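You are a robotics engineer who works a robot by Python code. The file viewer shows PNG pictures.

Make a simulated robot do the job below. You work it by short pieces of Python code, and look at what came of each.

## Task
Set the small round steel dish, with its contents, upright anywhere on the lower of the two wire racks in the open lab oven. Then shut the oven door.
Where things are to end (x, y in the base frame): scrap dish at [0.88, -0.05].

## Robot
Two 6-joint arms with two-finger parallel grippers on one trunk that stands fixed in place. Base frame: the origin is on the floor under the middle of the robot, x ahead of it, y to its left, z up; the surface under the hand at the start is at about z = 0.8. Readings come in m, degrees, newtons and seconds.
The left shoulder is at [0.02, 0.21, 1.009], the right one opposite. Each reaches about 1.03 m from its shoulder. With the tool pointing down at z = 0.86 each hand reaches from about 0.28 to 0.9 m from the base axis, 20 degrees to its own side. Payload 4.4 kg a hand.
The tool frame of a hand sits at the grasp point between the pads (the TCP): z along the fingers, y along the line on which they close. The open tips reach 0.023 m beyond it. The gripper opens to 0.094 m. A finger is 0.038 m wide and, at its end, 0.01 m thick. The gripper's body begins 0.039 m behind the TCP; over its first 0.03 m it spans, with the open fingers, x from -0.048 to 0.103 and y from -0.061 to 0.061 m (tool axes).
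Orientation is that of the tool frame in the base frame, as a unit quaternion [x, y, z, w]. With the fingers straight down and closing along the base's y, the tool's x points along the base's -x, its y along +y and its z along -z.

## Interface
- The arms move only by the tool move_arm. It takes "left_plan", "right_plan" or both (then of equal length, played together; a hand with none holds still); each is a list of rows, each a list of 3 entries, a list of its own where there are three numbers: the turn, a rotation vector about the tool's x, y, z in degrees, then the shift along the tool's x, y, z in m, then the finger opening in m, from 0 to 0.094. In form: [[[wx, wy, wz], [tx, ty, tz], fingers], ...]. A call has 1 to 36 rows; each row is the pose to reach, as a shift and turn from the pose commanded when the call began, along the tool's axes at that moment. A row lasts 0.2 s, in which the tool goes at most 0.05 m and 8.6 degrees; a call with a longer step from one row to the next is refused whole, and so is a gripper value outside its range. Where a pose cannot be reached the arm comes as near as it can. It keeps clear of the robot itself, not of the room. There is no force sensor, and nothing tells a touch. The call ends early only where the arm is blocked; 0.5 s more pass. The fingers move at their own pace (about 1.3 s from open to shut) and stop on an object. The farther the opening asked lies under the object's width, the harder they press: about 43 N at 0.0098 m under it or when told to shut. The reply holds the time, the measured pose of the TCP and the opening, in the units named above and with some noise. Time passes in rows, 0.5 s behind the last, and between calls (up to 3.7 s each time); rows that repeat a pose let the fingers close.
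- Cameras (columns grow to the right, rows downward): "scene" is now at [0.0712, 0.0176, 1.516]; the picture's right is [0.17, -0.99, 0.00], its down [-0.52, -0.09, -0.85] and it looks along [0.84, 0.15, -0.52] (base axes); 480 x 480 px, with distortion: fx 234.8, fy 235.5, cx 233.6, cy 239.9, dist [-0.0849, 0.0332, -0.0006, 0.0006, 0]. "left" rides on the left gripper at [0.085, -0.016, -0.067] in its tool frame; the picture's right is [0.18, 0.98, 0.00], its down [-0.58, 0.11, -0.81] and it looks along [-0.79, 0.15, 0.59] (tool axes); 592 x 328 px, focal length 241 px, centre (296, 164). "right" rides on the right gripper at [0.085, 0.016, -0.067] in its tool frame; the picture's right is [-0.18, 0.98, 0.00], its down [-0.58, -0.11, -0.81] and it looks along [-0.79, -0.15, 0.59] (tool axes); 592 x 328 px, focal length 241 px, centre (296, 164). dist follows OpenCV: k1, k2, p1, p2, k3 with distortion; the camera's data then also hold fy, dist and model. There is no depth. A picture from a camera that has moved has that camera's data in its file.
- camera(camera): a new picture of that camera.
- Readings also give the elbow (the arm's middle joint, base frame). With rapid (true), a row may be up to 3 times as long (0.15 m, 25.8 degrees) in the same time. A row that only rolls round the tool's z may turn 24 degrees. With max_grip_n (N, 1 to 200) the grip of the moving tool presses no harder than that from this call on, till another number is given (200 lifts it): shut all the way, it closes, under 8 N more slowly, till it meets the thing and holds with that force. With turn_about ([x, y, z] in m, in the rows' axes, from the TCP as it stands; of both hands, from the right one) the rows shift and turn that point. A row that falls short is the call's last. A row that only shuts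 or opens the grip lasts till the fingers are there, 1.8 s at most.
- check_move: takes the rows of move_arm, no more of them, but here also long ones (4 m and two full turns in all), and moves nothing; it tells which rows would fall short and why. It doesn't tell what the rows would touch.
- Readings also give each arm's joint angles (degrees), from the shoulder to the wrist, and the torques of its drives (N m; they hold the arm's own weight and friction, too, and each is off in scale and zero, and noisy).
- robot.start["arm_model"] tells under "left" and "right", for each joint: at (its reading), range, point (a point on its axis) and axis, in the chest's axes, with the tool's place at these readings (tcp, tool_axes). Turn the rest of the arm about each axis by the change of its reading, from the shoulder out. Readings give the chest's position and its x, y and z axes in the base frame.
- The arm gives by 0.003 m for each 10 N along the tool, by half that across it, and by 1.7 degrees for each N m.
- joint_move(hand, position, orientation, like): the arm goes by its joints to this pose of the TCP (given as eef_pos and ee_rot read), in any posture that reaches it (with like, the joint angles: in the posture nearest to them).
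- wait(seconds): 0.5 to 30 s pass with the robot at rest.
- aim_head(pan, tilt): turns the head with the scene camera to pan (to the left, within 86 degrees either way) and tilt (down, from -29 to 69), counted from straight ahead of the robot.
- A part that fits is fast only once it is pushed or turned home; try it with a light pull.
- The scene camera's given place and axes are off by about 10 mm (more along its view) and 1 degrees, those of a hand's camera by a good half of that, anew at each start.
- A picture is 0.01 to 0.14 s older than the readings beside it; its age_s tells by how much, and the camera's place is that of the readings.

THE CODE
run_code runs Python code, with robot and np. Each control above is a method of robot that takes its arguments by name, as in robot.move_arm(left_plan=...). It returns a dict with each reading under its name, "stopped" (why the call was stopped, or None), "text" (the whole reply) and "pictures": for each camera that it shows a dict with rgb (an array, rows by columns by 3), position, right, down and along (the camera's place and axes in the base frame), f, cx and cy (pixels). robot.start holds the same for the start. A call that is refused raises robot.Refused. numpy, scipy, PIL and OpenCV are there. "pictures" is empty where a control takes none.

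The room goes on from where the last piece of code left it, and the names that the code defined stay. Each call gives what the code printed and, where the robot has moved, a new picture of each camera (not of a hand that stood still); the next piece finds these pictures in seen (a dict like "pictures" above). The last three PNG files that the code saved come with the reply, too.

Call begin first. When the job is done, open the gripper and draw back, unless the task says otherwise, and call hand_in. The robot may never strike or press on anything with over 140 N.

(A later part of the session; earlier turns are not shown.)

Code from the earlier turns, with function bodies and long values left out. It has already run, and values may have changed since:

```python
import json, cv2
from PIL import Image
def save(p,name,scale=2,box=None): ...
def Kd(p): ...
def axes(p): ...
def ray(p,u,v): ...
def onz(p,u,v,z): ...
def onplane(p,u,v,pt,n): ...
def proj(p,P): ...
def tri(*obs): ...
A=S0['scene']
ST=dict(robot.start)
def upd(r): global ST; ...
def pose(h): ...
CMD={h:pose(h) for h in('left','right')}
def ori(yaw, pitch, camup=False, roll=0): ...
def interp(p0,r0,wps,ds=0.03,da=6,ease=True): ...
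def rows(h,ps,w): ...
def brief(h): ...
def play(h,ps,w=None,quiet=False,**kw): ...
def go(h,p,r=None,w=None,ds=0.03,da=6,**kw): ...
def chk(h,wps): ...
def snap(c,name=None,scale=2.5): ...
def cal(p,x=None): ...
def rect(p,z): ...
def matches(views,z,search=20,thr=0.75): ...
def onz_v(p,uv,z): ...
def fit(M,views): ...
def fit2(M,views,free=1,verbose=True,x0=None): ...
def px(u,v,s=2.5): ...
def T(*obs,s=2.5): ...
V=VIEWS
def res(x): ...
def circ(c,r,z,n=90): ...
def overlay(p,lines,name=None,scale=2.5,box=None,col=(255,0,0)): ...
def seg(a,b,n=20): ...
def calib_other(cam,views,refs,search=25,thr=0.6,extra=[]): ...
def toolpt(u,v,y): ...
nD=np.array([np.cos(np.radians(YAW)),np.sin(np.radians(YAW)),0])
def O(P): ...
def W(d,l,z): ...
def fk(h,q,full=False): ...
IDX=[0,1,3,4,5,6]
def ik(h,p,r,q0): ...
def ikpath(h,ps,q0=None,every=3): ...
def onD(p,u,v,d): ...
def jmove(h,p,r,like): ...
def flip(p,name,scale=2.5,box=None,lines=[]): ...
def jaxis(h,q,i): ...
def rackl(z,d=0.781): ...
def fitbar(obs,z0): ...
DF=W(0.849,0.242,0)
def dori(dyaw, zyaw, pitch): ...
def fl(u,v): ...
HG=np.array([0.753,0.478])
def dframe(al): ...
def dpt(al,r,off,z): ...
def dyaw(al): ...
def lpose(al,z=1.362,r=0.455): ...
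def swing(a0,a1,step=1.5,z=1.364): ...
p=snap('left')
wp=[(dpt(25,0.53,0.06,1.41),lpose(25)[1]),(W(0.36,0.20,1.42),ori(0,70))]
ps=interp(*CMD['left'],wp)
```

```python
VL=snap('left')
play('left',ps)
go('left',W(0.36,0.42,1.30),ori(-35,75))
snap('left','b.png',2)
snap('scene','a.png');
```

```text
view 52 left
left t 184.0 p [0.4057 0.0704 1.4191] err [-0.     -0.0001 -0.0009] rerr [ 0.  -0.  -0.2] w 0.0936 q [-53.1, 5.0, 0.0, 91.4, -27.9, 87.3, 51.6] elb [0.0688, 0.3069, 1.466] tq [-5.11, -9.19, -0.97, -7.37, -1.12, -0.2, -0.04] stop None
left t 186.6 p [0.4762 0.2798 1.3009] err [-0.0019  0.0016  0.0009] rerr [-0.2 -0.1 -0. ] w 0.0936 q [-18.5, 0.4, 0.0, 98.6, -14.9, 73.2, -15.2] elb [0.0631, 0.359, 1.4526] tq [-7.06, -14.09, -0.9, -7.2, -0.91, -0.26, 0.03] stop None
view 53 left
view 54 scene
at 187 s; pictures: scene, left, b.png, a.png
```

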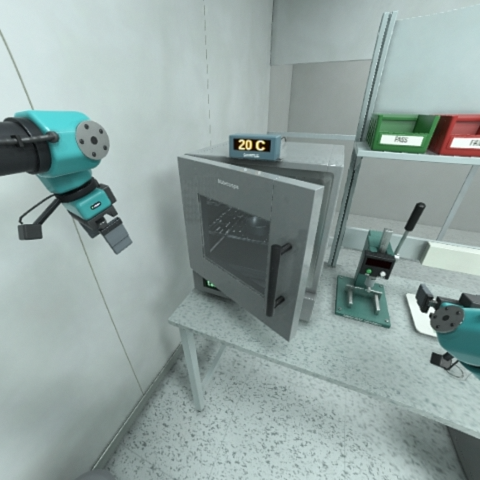

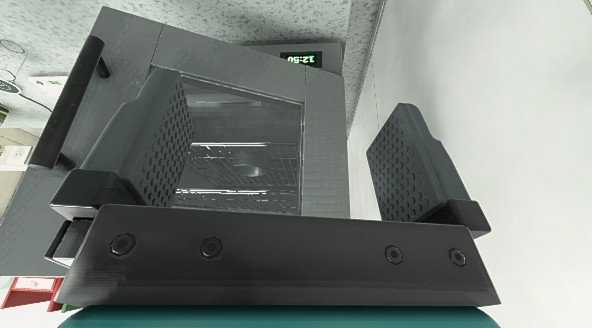

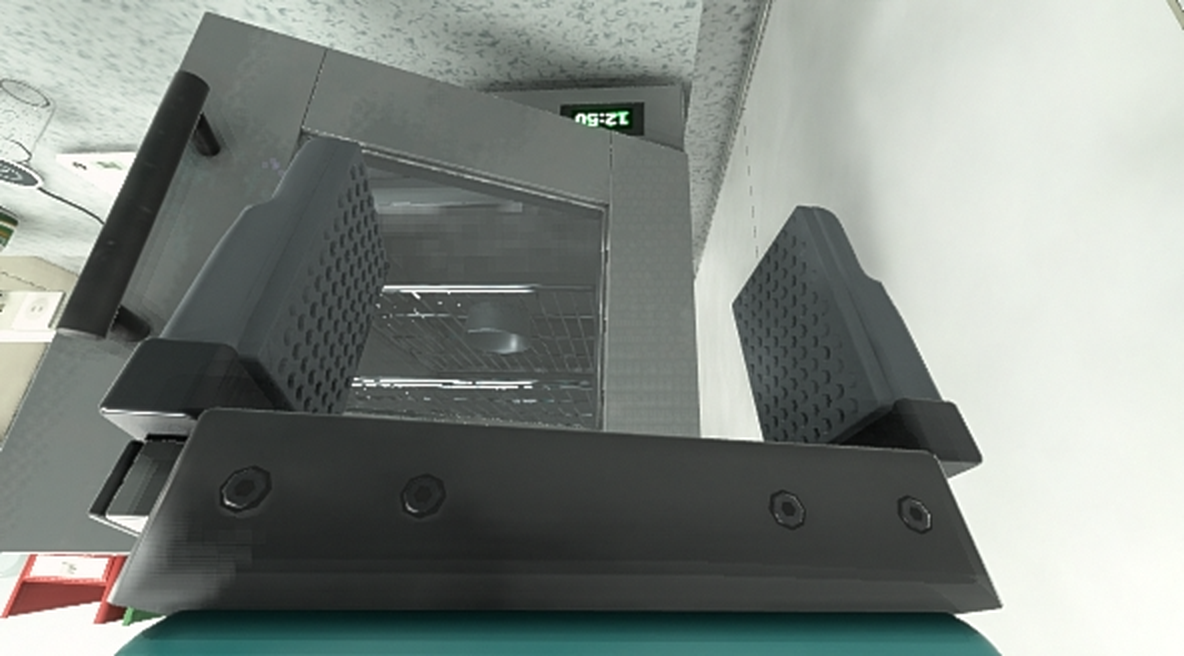

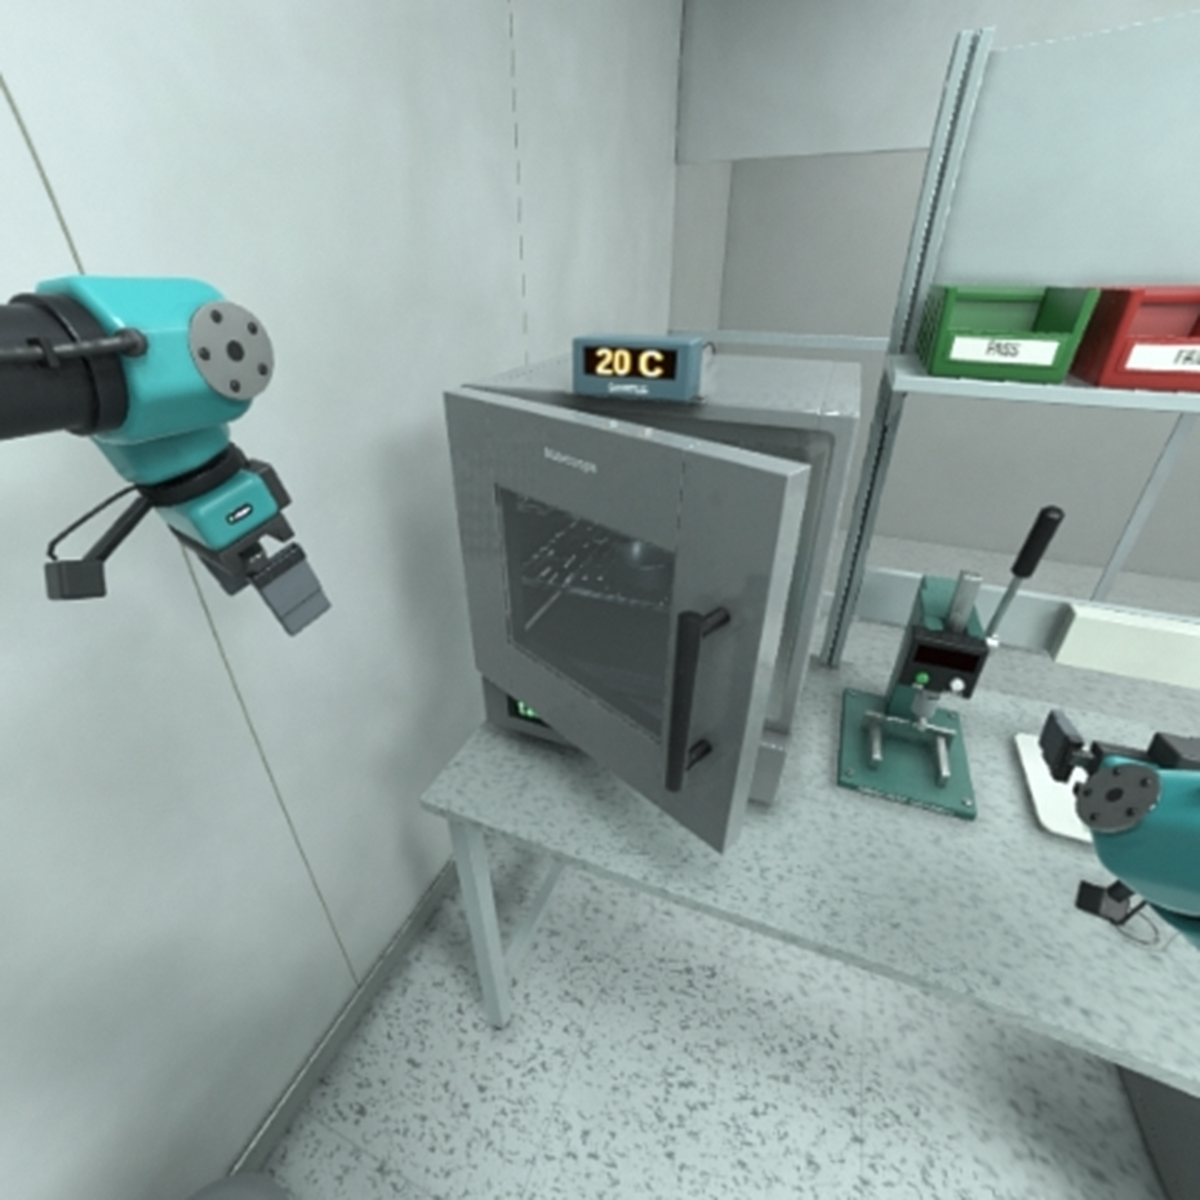

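```python
c1=O(T((V[54],722,853),(V[53],259,16))[0]); c2=O(T((V[54],788,476),(V[52],329*2.5,160*2.5))[0]); c3=O(T((V[54],476,668),(V[53],860,191))[0])
hd=O(T((V[54],690,615),(V[53],106,415),(V[52],384*2.5,47*2.5))[0])
print(c1,c2,c3,hd)
for c in (c1,c2,c3,hd):
    u,n=dframe(25); d=c[:2]-HG; print(d@u,d@n)
RP=ori(-25,10)
def rpose(al,gap,r=0.385,z=1.325): return dpt(al,r,gap,z)-0.026*np.array([np.cos(np.radians(-25)),np.sin(np.radians(-25)),0]),RP
wp=[(W(0.50,-0.25,1.28),ori(-22,10)),(W(0.44,-0.05,1.325),RP),rpose(25,0.08)]
ps=interp(*CMD['right'],wp); qs=ikpath('right',ps+[rpose(a,0) for a in (25,20,15,10,5,0)],every=2); print(O(wp[-1][0])); r=chk('right',wp)
```

```text
[0.5282 0.0428 0.9358] [0.5255 0.0411 1.376 ] [0.7337 0.4858 0.9365] [0.4992 0.102  1.2551]
0.4898071171661495 0.006993073913083701
0.4924943290804333 0.008624376214423867
0.0016493555190779476 0.020696528952768696
0.44978385071627314 0.05938827723604899
0 [ 0.452 -0.452  1.157] [  9.  -5.   0. 138.  19. -41. -32.] dq2 
2 [ 0.434 -0.437  1.193] [  5. -11.   0. 136.  30. -36. -43.] dq7 
4 [ 0.412 -0.419  1.237] [  0. -18.   0. 132.  48. -31. -61.] dq10 
6 [ 0.394 -0.404  1.273] [ -3. -22.   0. 129.  64. -30. -78.] dq7 
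8 [ 0.39  -0.392  1.282] [ -6. -23.   0. 128.  69. -32. -83.] dq2 
10 [ 0.392 -0.348  1.291] [-16. -21.   0. 128.  74. -43. -86.] dq6 
12 [ 0.395 -0.296  1.302] [-27. -18.   0. 127.  78. -54. -86.] dq6 
14 [ 0.397 -0.244  1.314] [-37. -14.   0. 125.  81. -64. -85.] dq5 
16 [ 0.399 -0.201  1.323] [-43.  -9.   0. 122.  83. -71. -84.] dq3 
18 [ 0.404 -0.184  1.325] [-45.  -7.   0. 121.  83. -73. -83.] dq1 
20 [ 0.428 -0.143  1.325] [-46.  -1.   0. 117.  83. -74. -81.] dq4 
22 [ 0.456 -0.094  1.325] [-48.   6.   0. 111.  84. -76. -80.] dq4 
24 [ 0.485 -0.046  1.325] [-49.  13.   0. 105.  84. -77. -79.] dq3 
26 [ 0.509 -0.005  1.325] [-50.  19.   0.  99.  85. -78. -80.] dq3 
28 [ 0.569 -0.054  1.325] [-42.  19.   0.  96.  82. -70. -82.] dq8 
30 [ 0.62  -0.098  1.325] [-35.  20.   0.  92.  80. -63. -84.] dq3 
32 [ 0.678 -0.132  1.325] [-29.  23.   0.  85.  79. -57. -88.] dq4 
33 [ 0.709 -0.145  1.325] [-26.  25.   0.  80.  80. -54. -90.] dq5 
[0.4838 0.1718 1.325 ]
every row is in reach
at 187 s; pictures: scene
```

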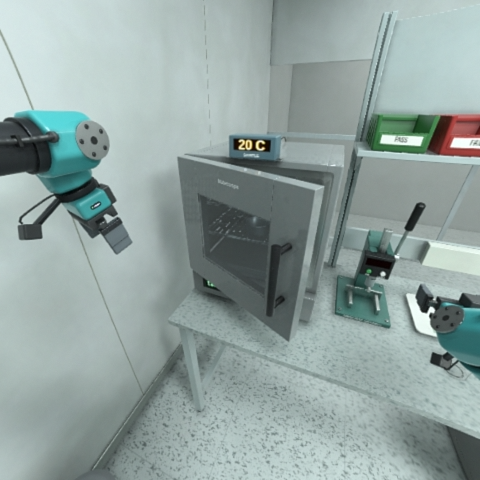

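```python
go('left',W(0.31,0.50,1.30),ori(-35,75))
play('right',[CMD['right']],w=0.0,max_grip_n=20)
play('right',ps)
HG=np.array([0.746,0.473])
def rpose(al,gap=0,r=0.38,z=1.325): return dpt(al,r,gap+0.017,z)-0.026*np.array([np.cos(np.radians(-25)),np.sin(np.radians(-25)),0]),RP
print([ (c[:2]-HG)@dframe(23.5)[1] for c in (c1,c2,c3)])
go('right',*rpose(23.5,0.015),ds=0.012)
snap('right','a.png',2)
play('right',[rpose(a) for a in np.arange(25,7.9,-0.7)])
snap('scene','b.png',2);
```

```text
left t 188.3 p [0.4575 0.3712 1.2993] err [ 0.0003  0.001  -0.0007] rerr [-0.2 -0.1  0.2] w 0.0936 q [-7.3, -2.6, 0.0, 96.9, -12.8, 75.0, -27.5] elb [0.0383, 0.3692, 1.4499] tq [-6.38, -14.63, -1.06, -7.66, -0.89, -0.16, 0.02] stop None
right t 193.0 p [ 0.4568 -0.4549  1.1496] err [ 0.0011  0.0003 -0.0004] rerr [-0.2  0.2 -0.1] w 0.0001 q [10.1, -4.0, 0.0, 138.2, 16.9, -42.3, -31.1] elb [0.0271, -0.3704, 1.4509] tq [-2.56, -8.74, 0.32, -11.87, -1.02, -0.85, -0.01] stop None
right t 199.0 p [0.5131 0.004  1.3249] err [-0.0002  0.0009 -0.0001] rerr [ 0.1 -0.1 -0.2] w 0.0001 q [-49.9, 20.0, 0.0, 97.6, 84.8, -77.8, -80.0] elb [0.1485, -0.2123, 1.459] tq [-4.28, -12.18, 0.44, -14.45, -1.03, 0.07, 0.01] stop None
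[np.float64(0.015581269947643283), np.float64(0.017282356249800002), np.float64(0.01650154866281508)]
right t 200.6 p [ 0.5485 -0.038   1.3246] err [-0.0001 -0.0002 -0.0004] rerr [ 0.1 -0.1 -0.1] w 0.0001 q [-44.3, 18.7, 0.0, 97.3, 82.5, -72.6, -81.0] elb [0.1531, -0.2317, 1.4561] tq [-4.55, -12.21, 0.38, -14.33, -0.96, 0.03, 0.0] stop None
view 55 right
right t 206.1 p [ 0.6384 -0.1108  1.3253] err [0.0004 0.0013 0.0003] rerr [ 0.1 -0.1 -0.1] w 0.0001 q [-32.7, 20.4, 0.0, 90.1, 79.5, -61.3, -85.0] elb [0.191, -0.2561, 1.4457] tq [-5.43, -13.61, 0.44, -15.08, -0.78, 0.15, -0.06] stop None
view 56 scene
at 206 s; pictures: scene, right, left, a.png, b.png
```

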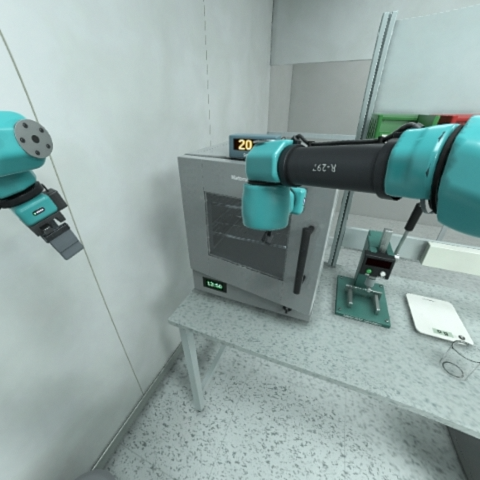

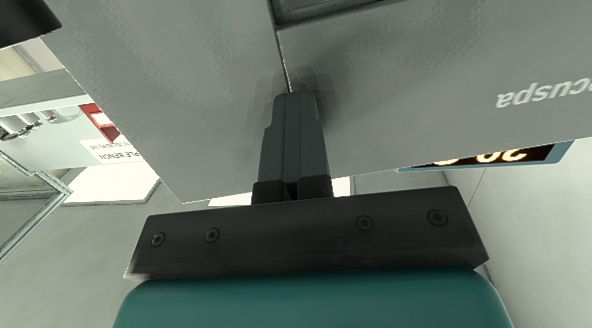

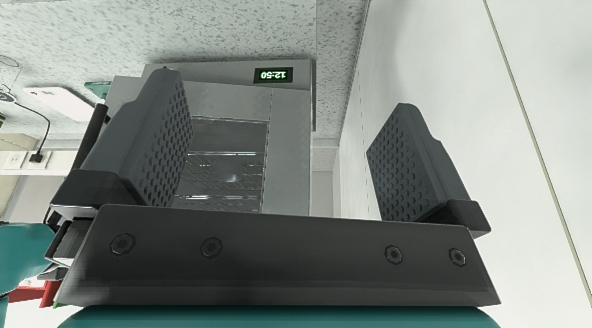

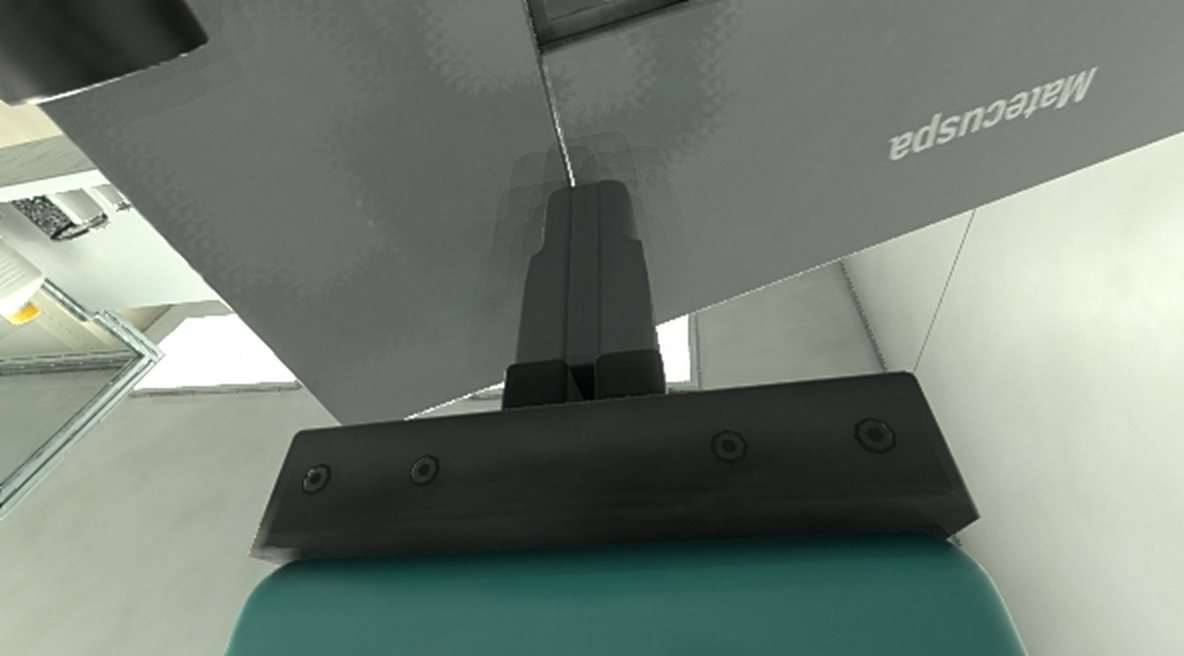

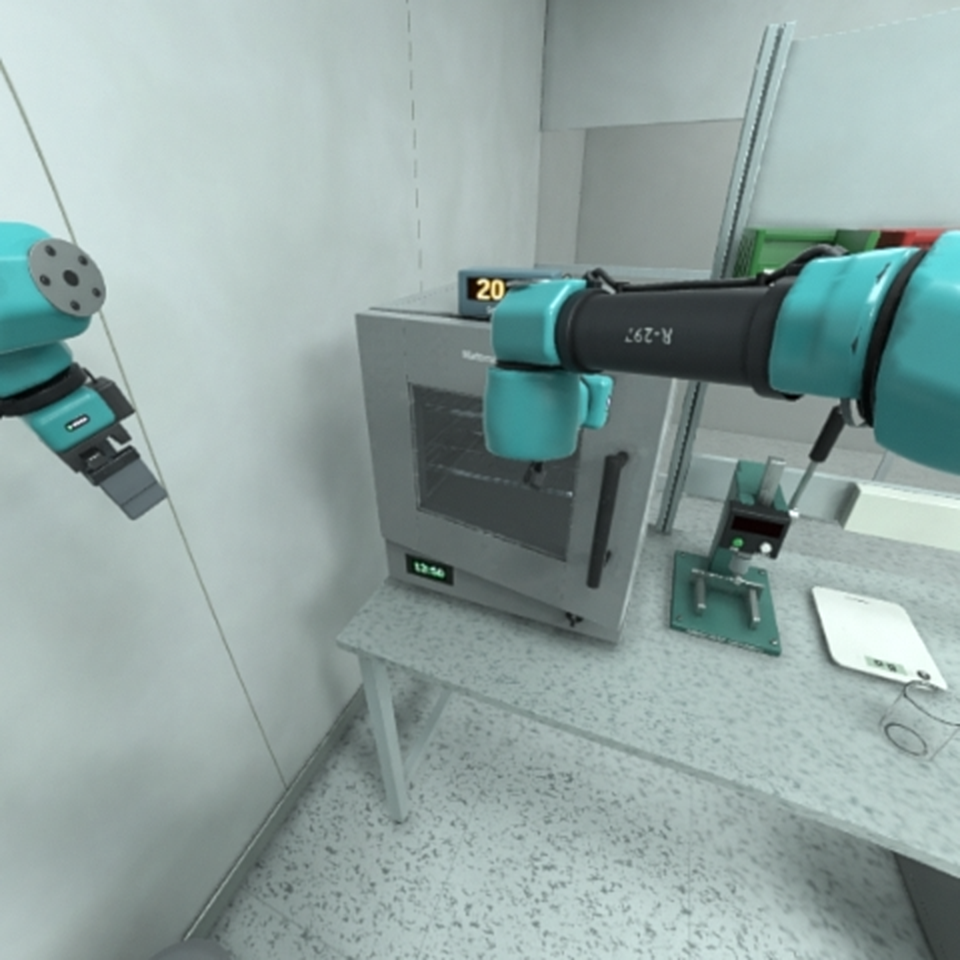

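```python
def jac(h,q):
    q=np.array(q,float); p0=fk(h,q)[0]; J=[]
    for i in IDX:
        d=q.copy(); d[i]+=0.1; J.append((fk(h,d)[0]-p0)/np.radians(0.1))
    return np.array(J)
LOG=[]
def step(a):
    play('right',[rpose(a)]*2,quiet=True)
    e=O(pose('right')[0]-CMD['right'][0]); t=np.array(ST['right_joint torques']); LOG.append((a,t))
    F=np.linalg.lstsq(jac('right',ST['right_joint angles']),(t-LOG[0][1])[IDX],rcond=None)[0]
    print(round(a,2),O(pose('right')[0]),'err',e,'F',O(F).round(1),t); return e[0],O(F)[0]
play('right',[rpose(a) for a in np.arange(7.5,4.4,-0.6)],quiet=True)
for a in np.arange(4,-2.6,-0.5):
    e,F=step(a)
    if e<-0.0035 or abs(F)>14: break
snap('right','a.png',2);
```

```text
4.0 [0.6666 0.0993 1.3256] err [-0.0002  0.0002  0.0006] F [0. 0. 0.] [ -5.73 -14.86   0.52 -15.3   -0.81   0.19  -0.04]
3.5 [0.6704 0.0989 1.325 ] err [0.0003 0.0003 0.    ] F [-0.1 -0.5 -0.1] [ -5.51 -15.06   0.43 -15.23  -0.89   0.16   0.  ]
3.0 [0.673  0.0976 1.3252] err [-0.0003 -0.0006  0.0002] F [-1.1 -1.  -0.2] [ -5.55 -15.33   0.45 -15.07  -0.77   0.11  -0.02]
2.5 [0.6769 0.0994 1.3239] err [ 0.0002  0.0017 -0.0011] F [-1.1 -0.8 -0.2] [ -5.64 -15.24   0.29 -14.99  -0.8    0.21  -0.06]
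2.0 [0.6793 0.0974 1.3236] err [-0.0006  0.0001 -0.0014] F [-1.8 -1.  -0. ] [ -5.84 -15.47   0.41 -14.99  -0.78   0.13  -0.02]
1.5 [0.6836 0.0988 1.3238] err [ 0.0004  0.0018 -0.0012] F [-2.2 -1.5  0.2] [ -5.83 -15.87   0.49 -15.06  -0.8    0.01  -0.01]
1.0 [0.6853 0.0977 1.3245] err [-0.0013  0.001  -0.0005] F [-2.  -1.1  0.2] [ -5.94 -15.63   0.33 -15.06  -0.86   0.01   0.01]
0.5 [0.6906 0.0965 1.3246] err [ 0.0007  0.     -0.0004] F [-1.5 -0.1  0.1] [ -6.26 -15.16   0.42 -15.17  -0.67   0.11  -0.05]
0.0 [0.6936 0.0972 1.3261] err [0.0004 0.001  0.0011] F [-3.2 -2.   0.2] [ -5.84 -16.27   0.47 -14.81  -0.84   0.24  -0.01]
-0.5 [0.6958 0.0959 1.3253] err [-0.0007 -0.0001  0.0003] F [ 0.9 -1.3  1.5] [ -4.97 -16.27   0.42 -16.04  -1.17   0.31  -0.07]
-1.0 [0.6959 0.0958 1.3254] err [-0.0039 -0.      0.0004] F [11.9  2.6  7.4] [ -4.39 -16.79   0.43 -20.25  -2.47   0.79  -0.02]
view 57 right
at 214 s; pictures: scene, right, a.png
```

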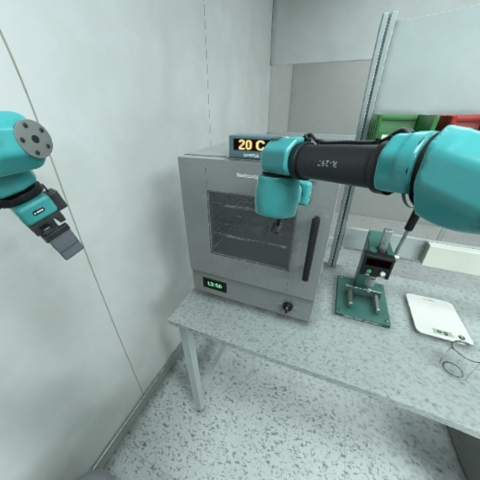

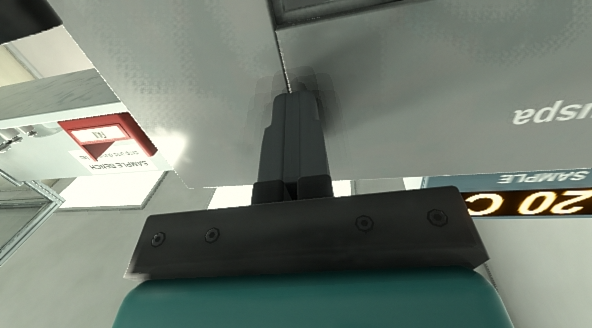

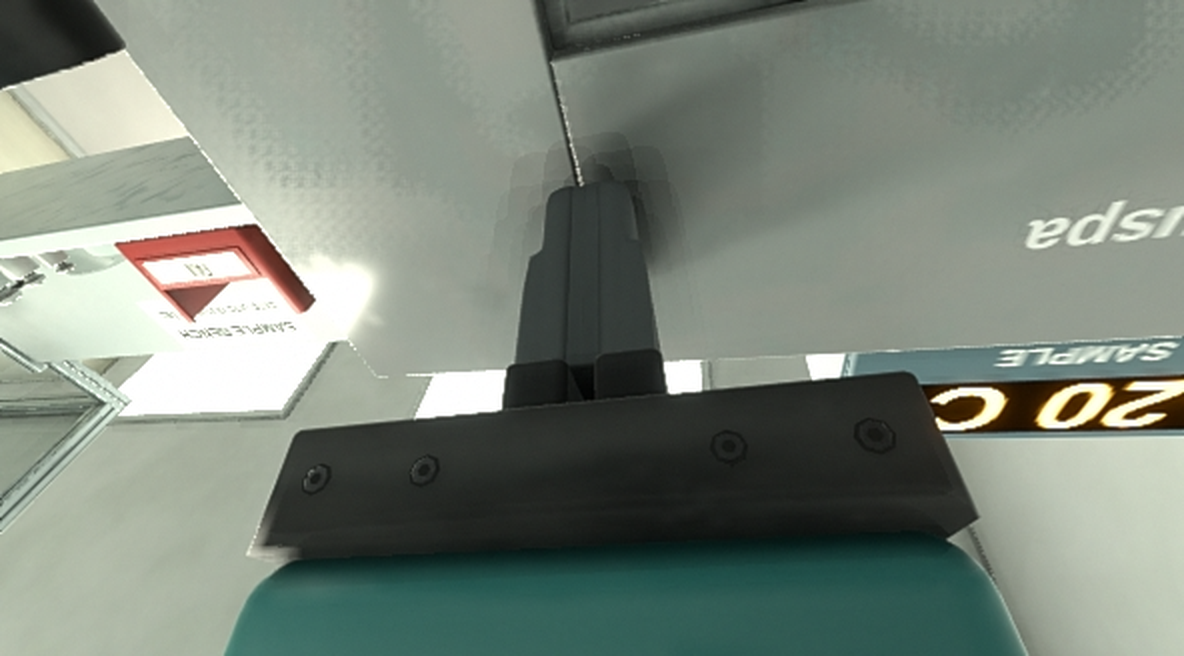

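```python
p0,r0=CMD['right']
go('right',p0-0.02*nD,ds=0.005)
go('right',p0-0.10*nD,ds=0.02)
play('right',[CMD['right']],w=0.094)
go('right',W(0.58,-0.20,1.20),ori(-15,10))
p=snap('scene'); save(p,'a.png',5,(160,120,380,340))
wp=[(W(0.62,-0.20,1.14),ori(10,15)),(W(0.70,-0.14,1.10),ori(45,20))]
ps=interp(*CMD['right'],wp); qs=ikpath('right',ps,every=2); r=chk('right',wp); print(O(fk('right',qs[-1],True)[2]),O(jaxis('right',qs[-1],5)))
```

```text
right t 215.4 p [ 0.6743 -0.1328  1.3253] err [0.0008 0.0003 0.0003] rerr [ 0.1 -0.1 -0.1] w 0.0001 q [-29.0, 22.4, 0.0, 85.8, 79.3, -57.4, -87.0] elb [0.2081, -0.2537, 1.4381] tq [-5.86, -15.32, 0.28, -14.74, -0.7, 0.09, -0.02] stop None
right t 217.1 p [ 0.5992 -0.1071  1.3258] err [ 0.0012 -0.0003  0.0008] rerr [ 0.1 -0.1 -0.1] w 0.0001 q [-35.5, 17.2, 0.0, 95.5, 79.7, -64.1, -83.1] elb [0.1629, -0.2608, 1.4525] tq [-5.01, -12.69, 0.49, -14.8, -0.79, -0.07, -0.04] stop None
right t 218.6 p [ 0.5989 -0.1072  1.326 ] err [ 0.0009 -0.0004  0.001 ] rerr [ 0.1 -0.1 -0.1] w 0.0939 q [-35.5, 17.1, 0.0, 95.6, 79.7, -64.2, -83.2] elb [0.1629, -0.2608, 1.4525] tq [-4.76, -12.31, 0.46, -14.84, -0.88, 0.02, -0.01] stop None
right t 221.6 p [ 0.4798 -0.3796  1.1988] err [-0.0022  0.     -0.0012] rerr [-0.1 -0.2 -0.1] w 0.0939 q [-3.1, -6.0, 0.0, 132.5, 35.3, -37.5, -47.2] elb [0.01, -0.3718, 1.449] tq [-2.8, -6.46, 0.47, -13.85, -1.0, -0.73, -0.03] stop None
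view 58 scene
0 [ 0.484 -0.38   1.196] [ -2.  -6.   0. 132.  32. -36. -45.] dq3 
2 [ 0.497 -0.385  1.176] [  2.  -4.   0. 134.  13. -32. -30.] dq13 
4 [ 0.512 -0.39   1.152] [  9.  -1.   0. 137. -16. -32.  -9.] dq15 
6 [ 0.52  -0.393  1.14 ] [ 13.   1.   0. 137. -30. -34.  -0.] dq5 
8 [ 0.536 -0.388  1.133] [ 16.   4.   0. 136. -43. -35.   7.] dq8 
10 [ 0.567 -0.378  1.12 ] [ 20.   9.   0. 131. -66. -39.  21.] dq11 
12 [ 0.599 -0.367  1.107] [ 23.  15.   0. 123. -87. -44.  32.] dq10 
14 [ 0.615 -0.362  1.1  ] [ 24.  18.   0. 119. -96. -47.  37.] dq3 
every row is in reach
[[ 0.0672 -0.1335  0.841 ]
 [ 0.0874 -0.1913  1.0087]
 [ 0.1457 -0.2369  1.1278]
 [ 0.3192 -0.3414  1.3883]
 [ 0.422  -0.3285  1.3175]
 [ 0.6276 -0.2897  1.1606]
 [ 0.6563 -0.2305  1.1366]] [-0.8073  0.1607 -0.5678]
at 222 s; pictures: scene, right, a.png
```

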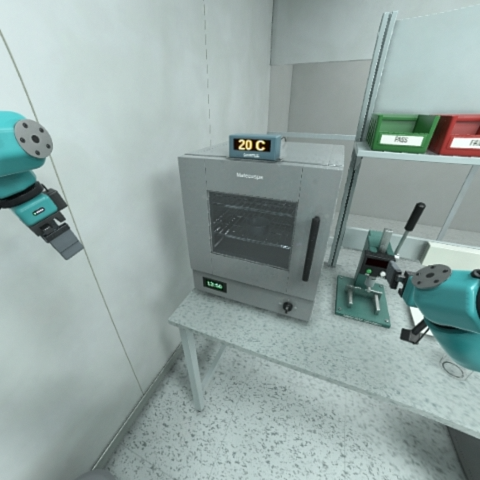

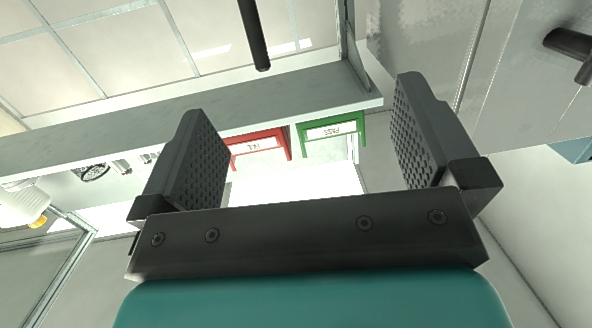

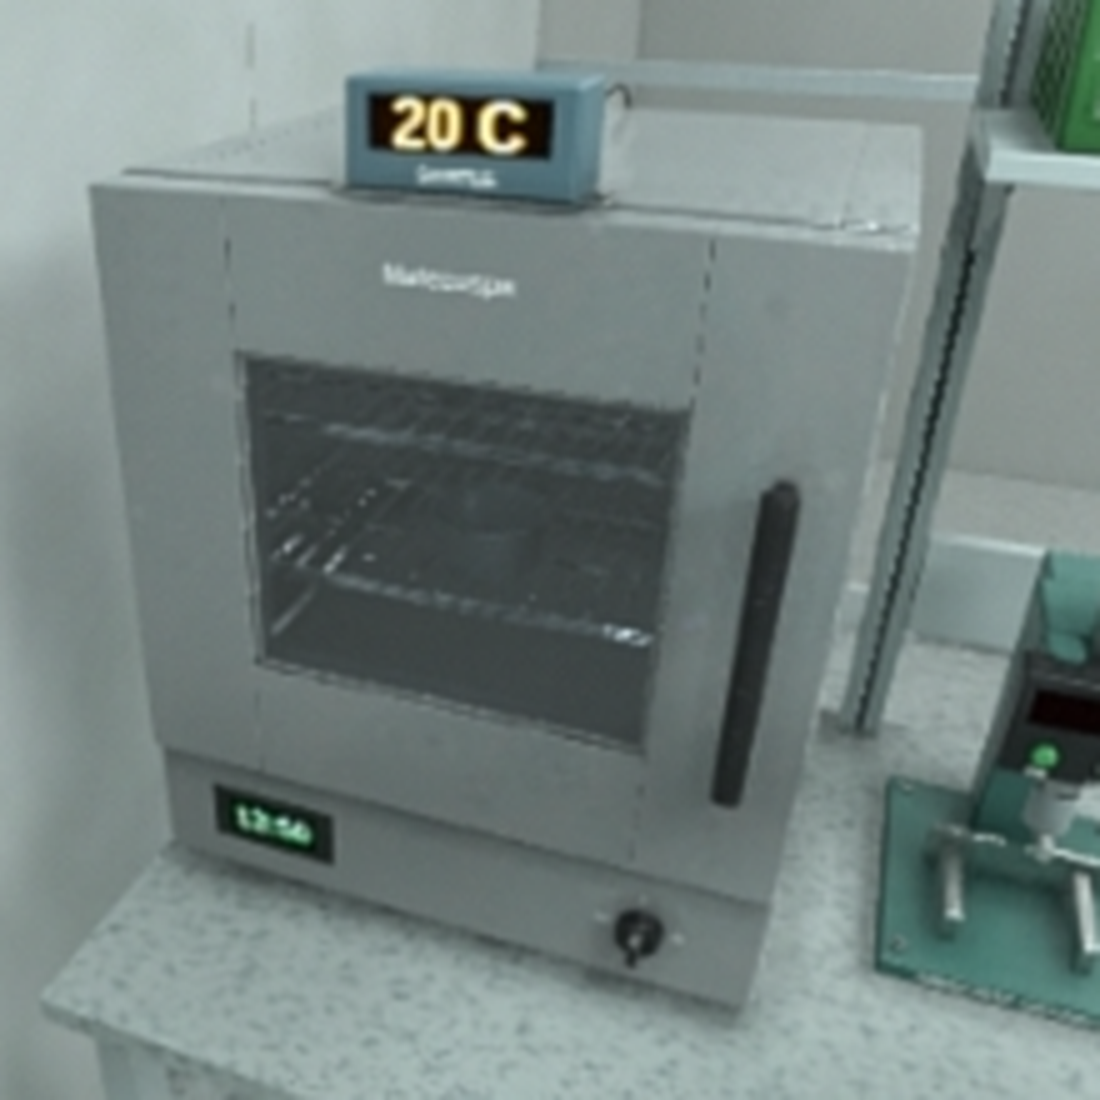

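```python
play('right',ps)
p=snap('right'); flip(p,'a.png',2.5)
```

```text
right t 224.9 p [ 0.6151 -0.3634  1.1018] err [ 0.0001 -0.001   0.0018] rerr [ 0.   0.2 -0. ] w 0.0939 q [23.8, 18.1, 0.0, 118.9, -96.4, -47.3, 37.6] elb [0.1888, -0.426, 1.3893] tq [-5.64, -18.16, 0.54, -11.72, 0.32, -0.77, -0.04] stop None
view 59 right
at 225 s; pictures: scene, right, a.png
```

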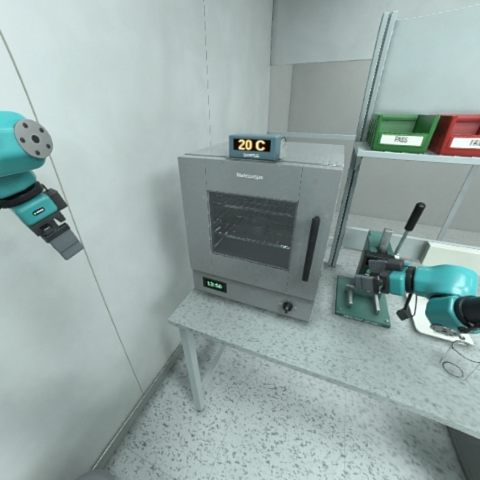

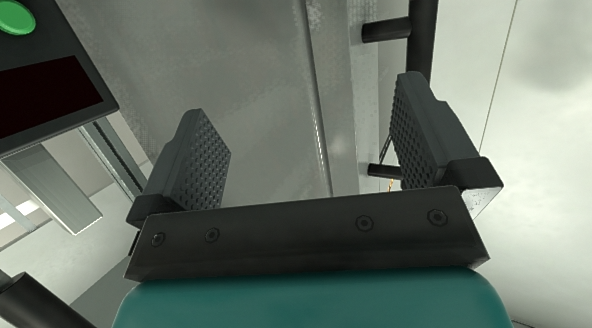

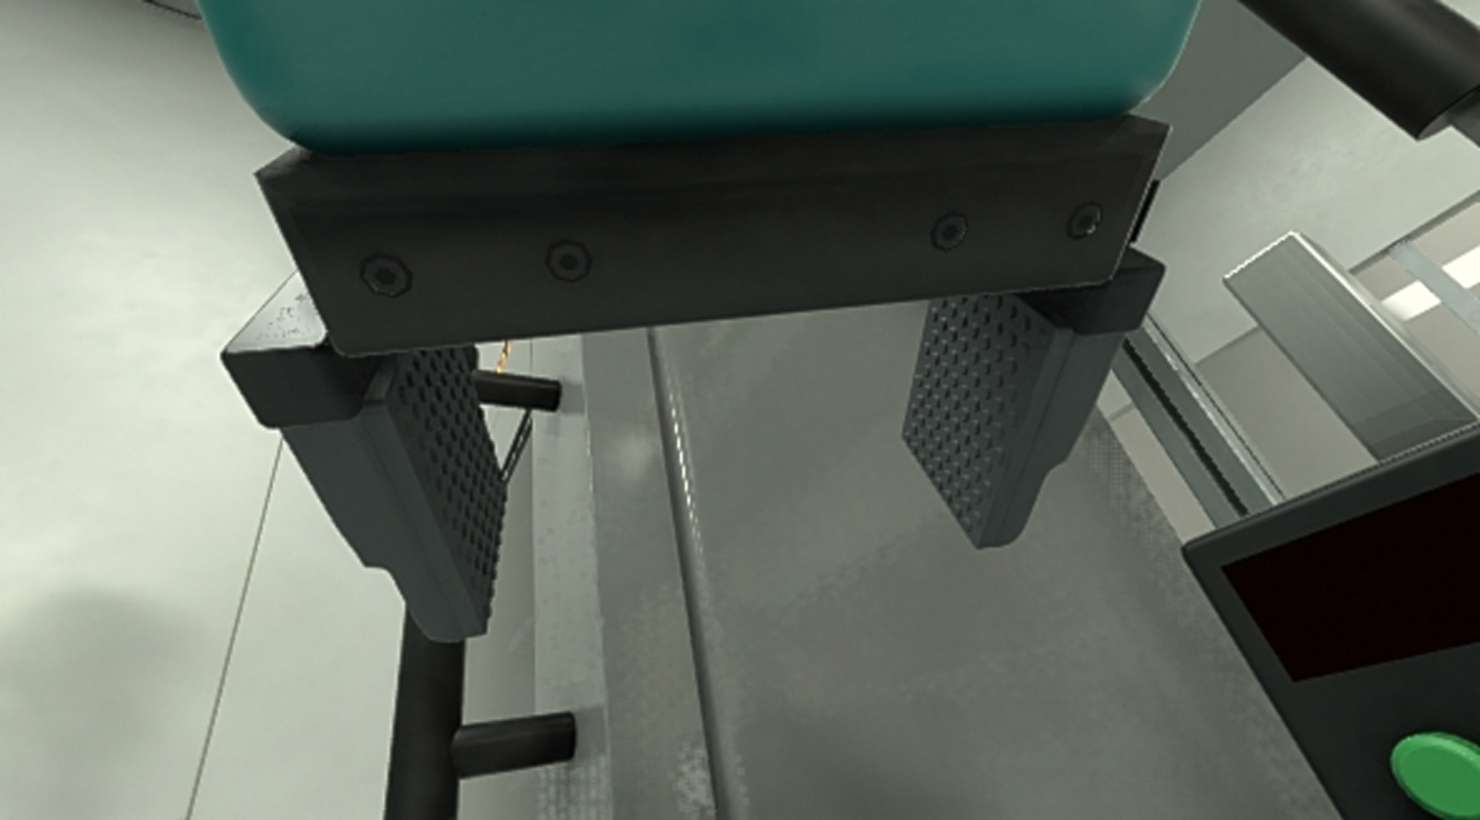

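```python
play('right',interp(*CMD['right'],[(W(0.62,-0.20,1.14),ori(10,15)),(W(0.56,-0.20,1.22),ori(-10,10))]))
upd(robot.wait(seconds=3))
upd(robot.aim_head(pan=9.9,tilt=31.6))
p=snap('scene')
Image.fromarray(cv2.resize(np.hstack([A['rgb'][100:420,190:480],p['rgb'][100:420,190:480]]),None,fx=2.6,fy=2.6,interpolation=cv2.INTER_CUBIC)).save('a.png')
p=snap('left'); overlay(p,[circ(DF,0.0455,1.137,16)],None); flip(p,'b.png',6,(160,60,340,220),[circ(DF,0.0455,1.137,12)])
upd(robot.aim_head(pan=-25,tilt=38)); p=snap('scene')
Image.fromarray(cv2.resize(np.hstack([V[2]['rgb'][130:330,170:420],p['rgb'][130:330,170:420]]),None,fx=3,fy=3,interpolation=cv2.INTER_CUBIC)).save('c.png')
```

```text
right t 228.1 p [ 0.4635 -0.3728  1.2213] err [0.0004 0.0002 0.0013] rerr [-0.1  0.  -0. ] w 0.0939 q [-3.6, -10.9, 0.0, 132.3, 34.6, -29.6, -49.2] elb [-0.0304, -0.3725, 1.4454] tq [-1.69, -4.66, 0.3, -14.36, -1.02, -0.54, -0.02] stop None
view 60 scene
view 61 left
view 62 scene
at 234 s; pictures: scene, right, a.png, b.png, c.png
```

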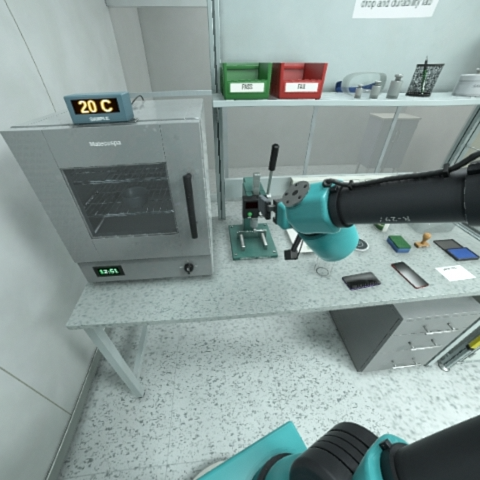

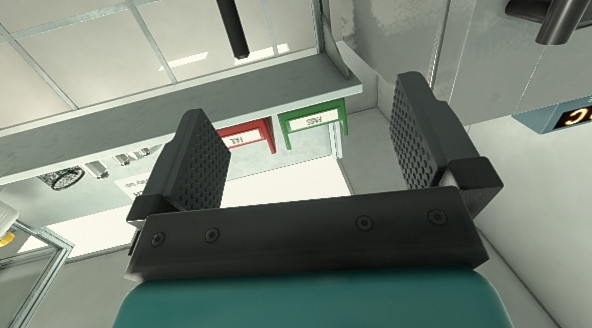

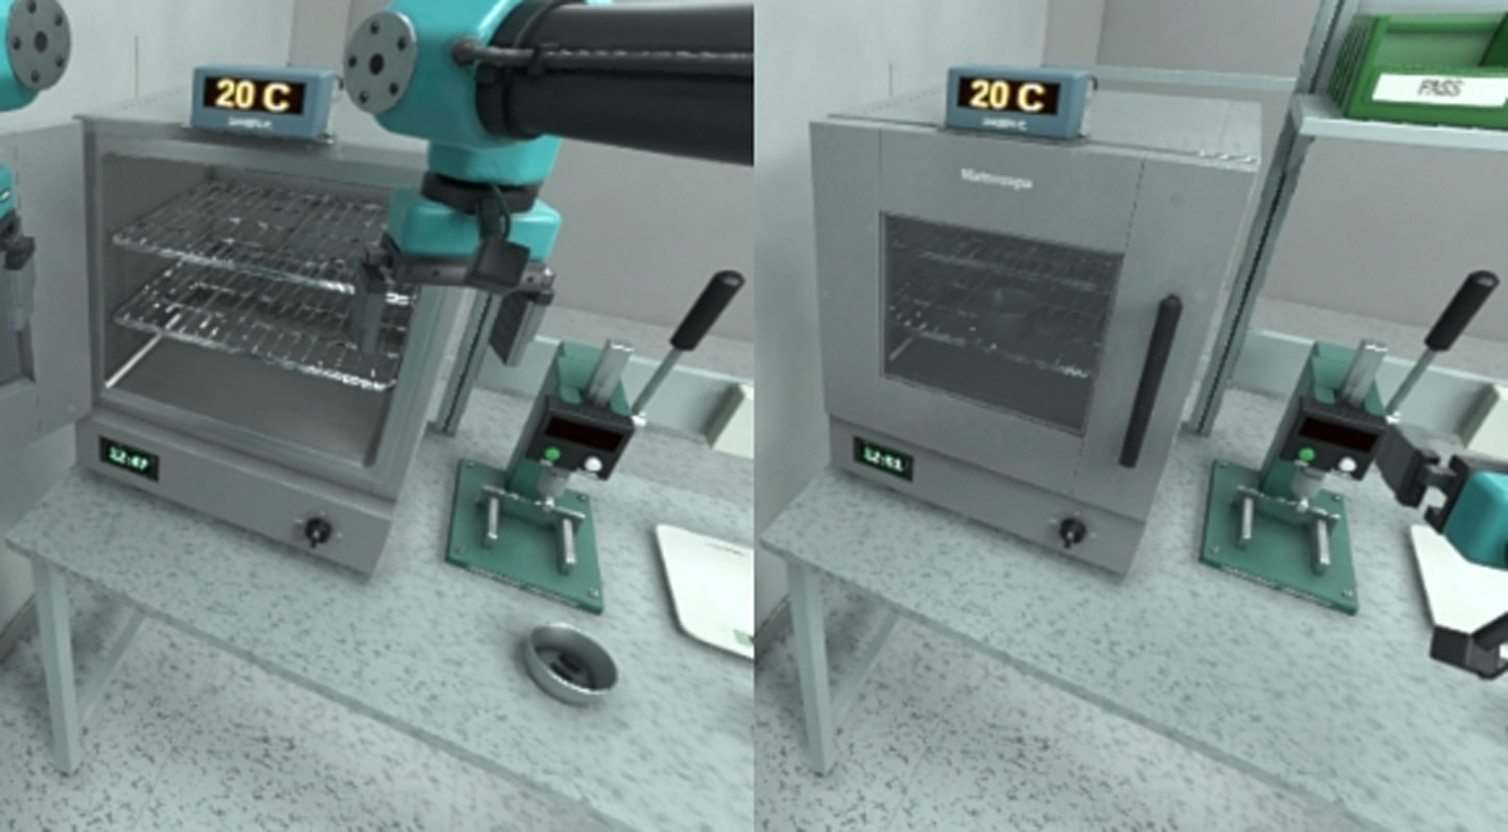

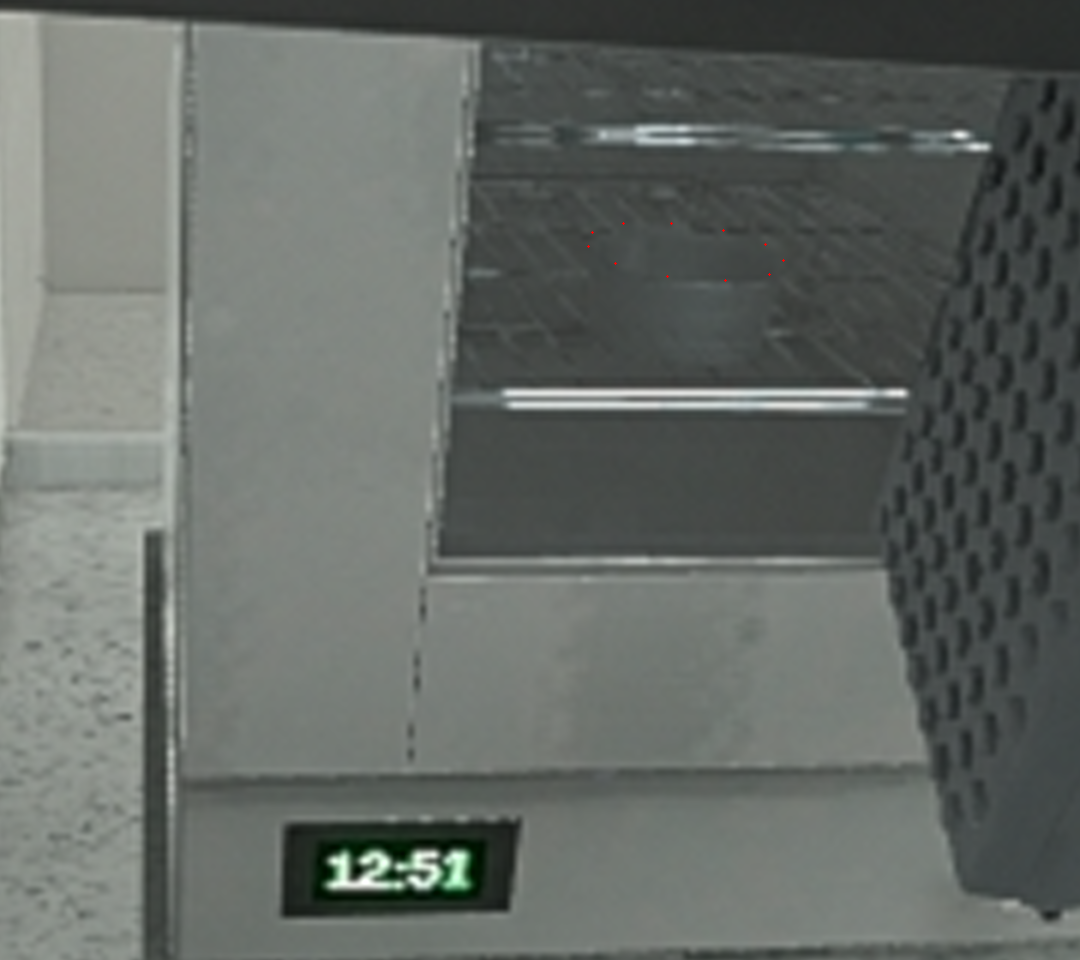

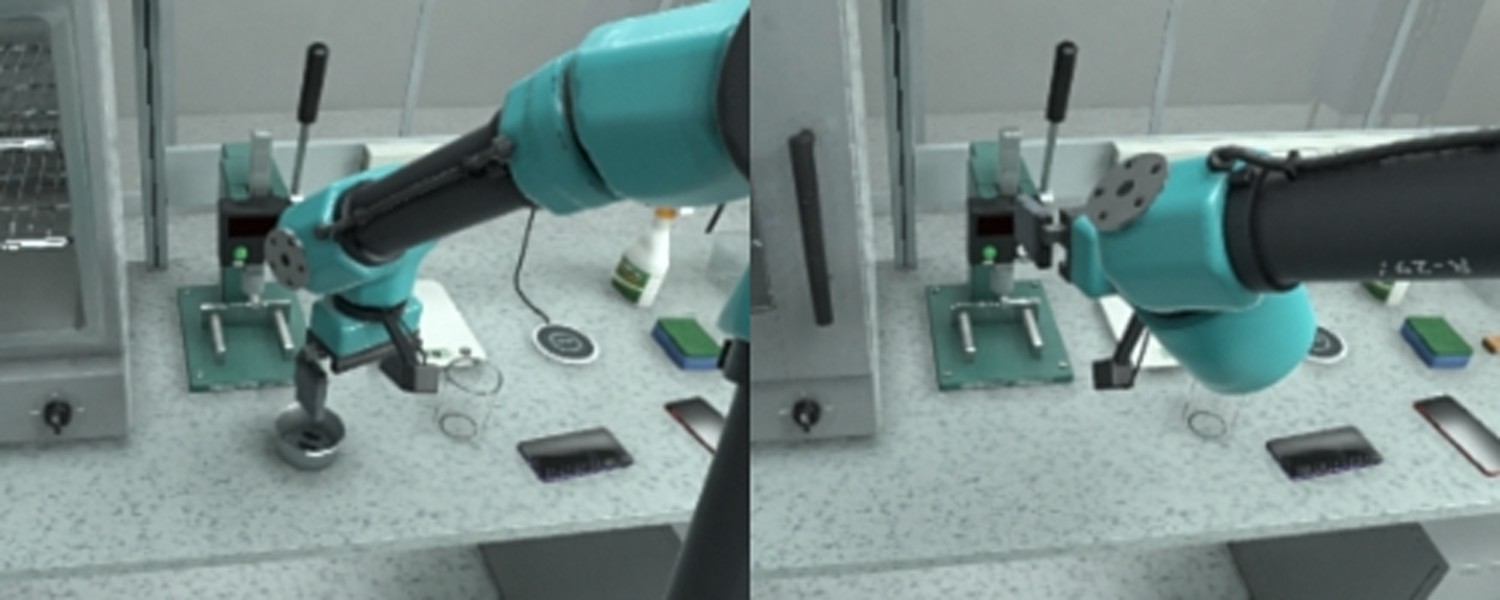

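Request:
hand_in()

```text
Handed in.
```

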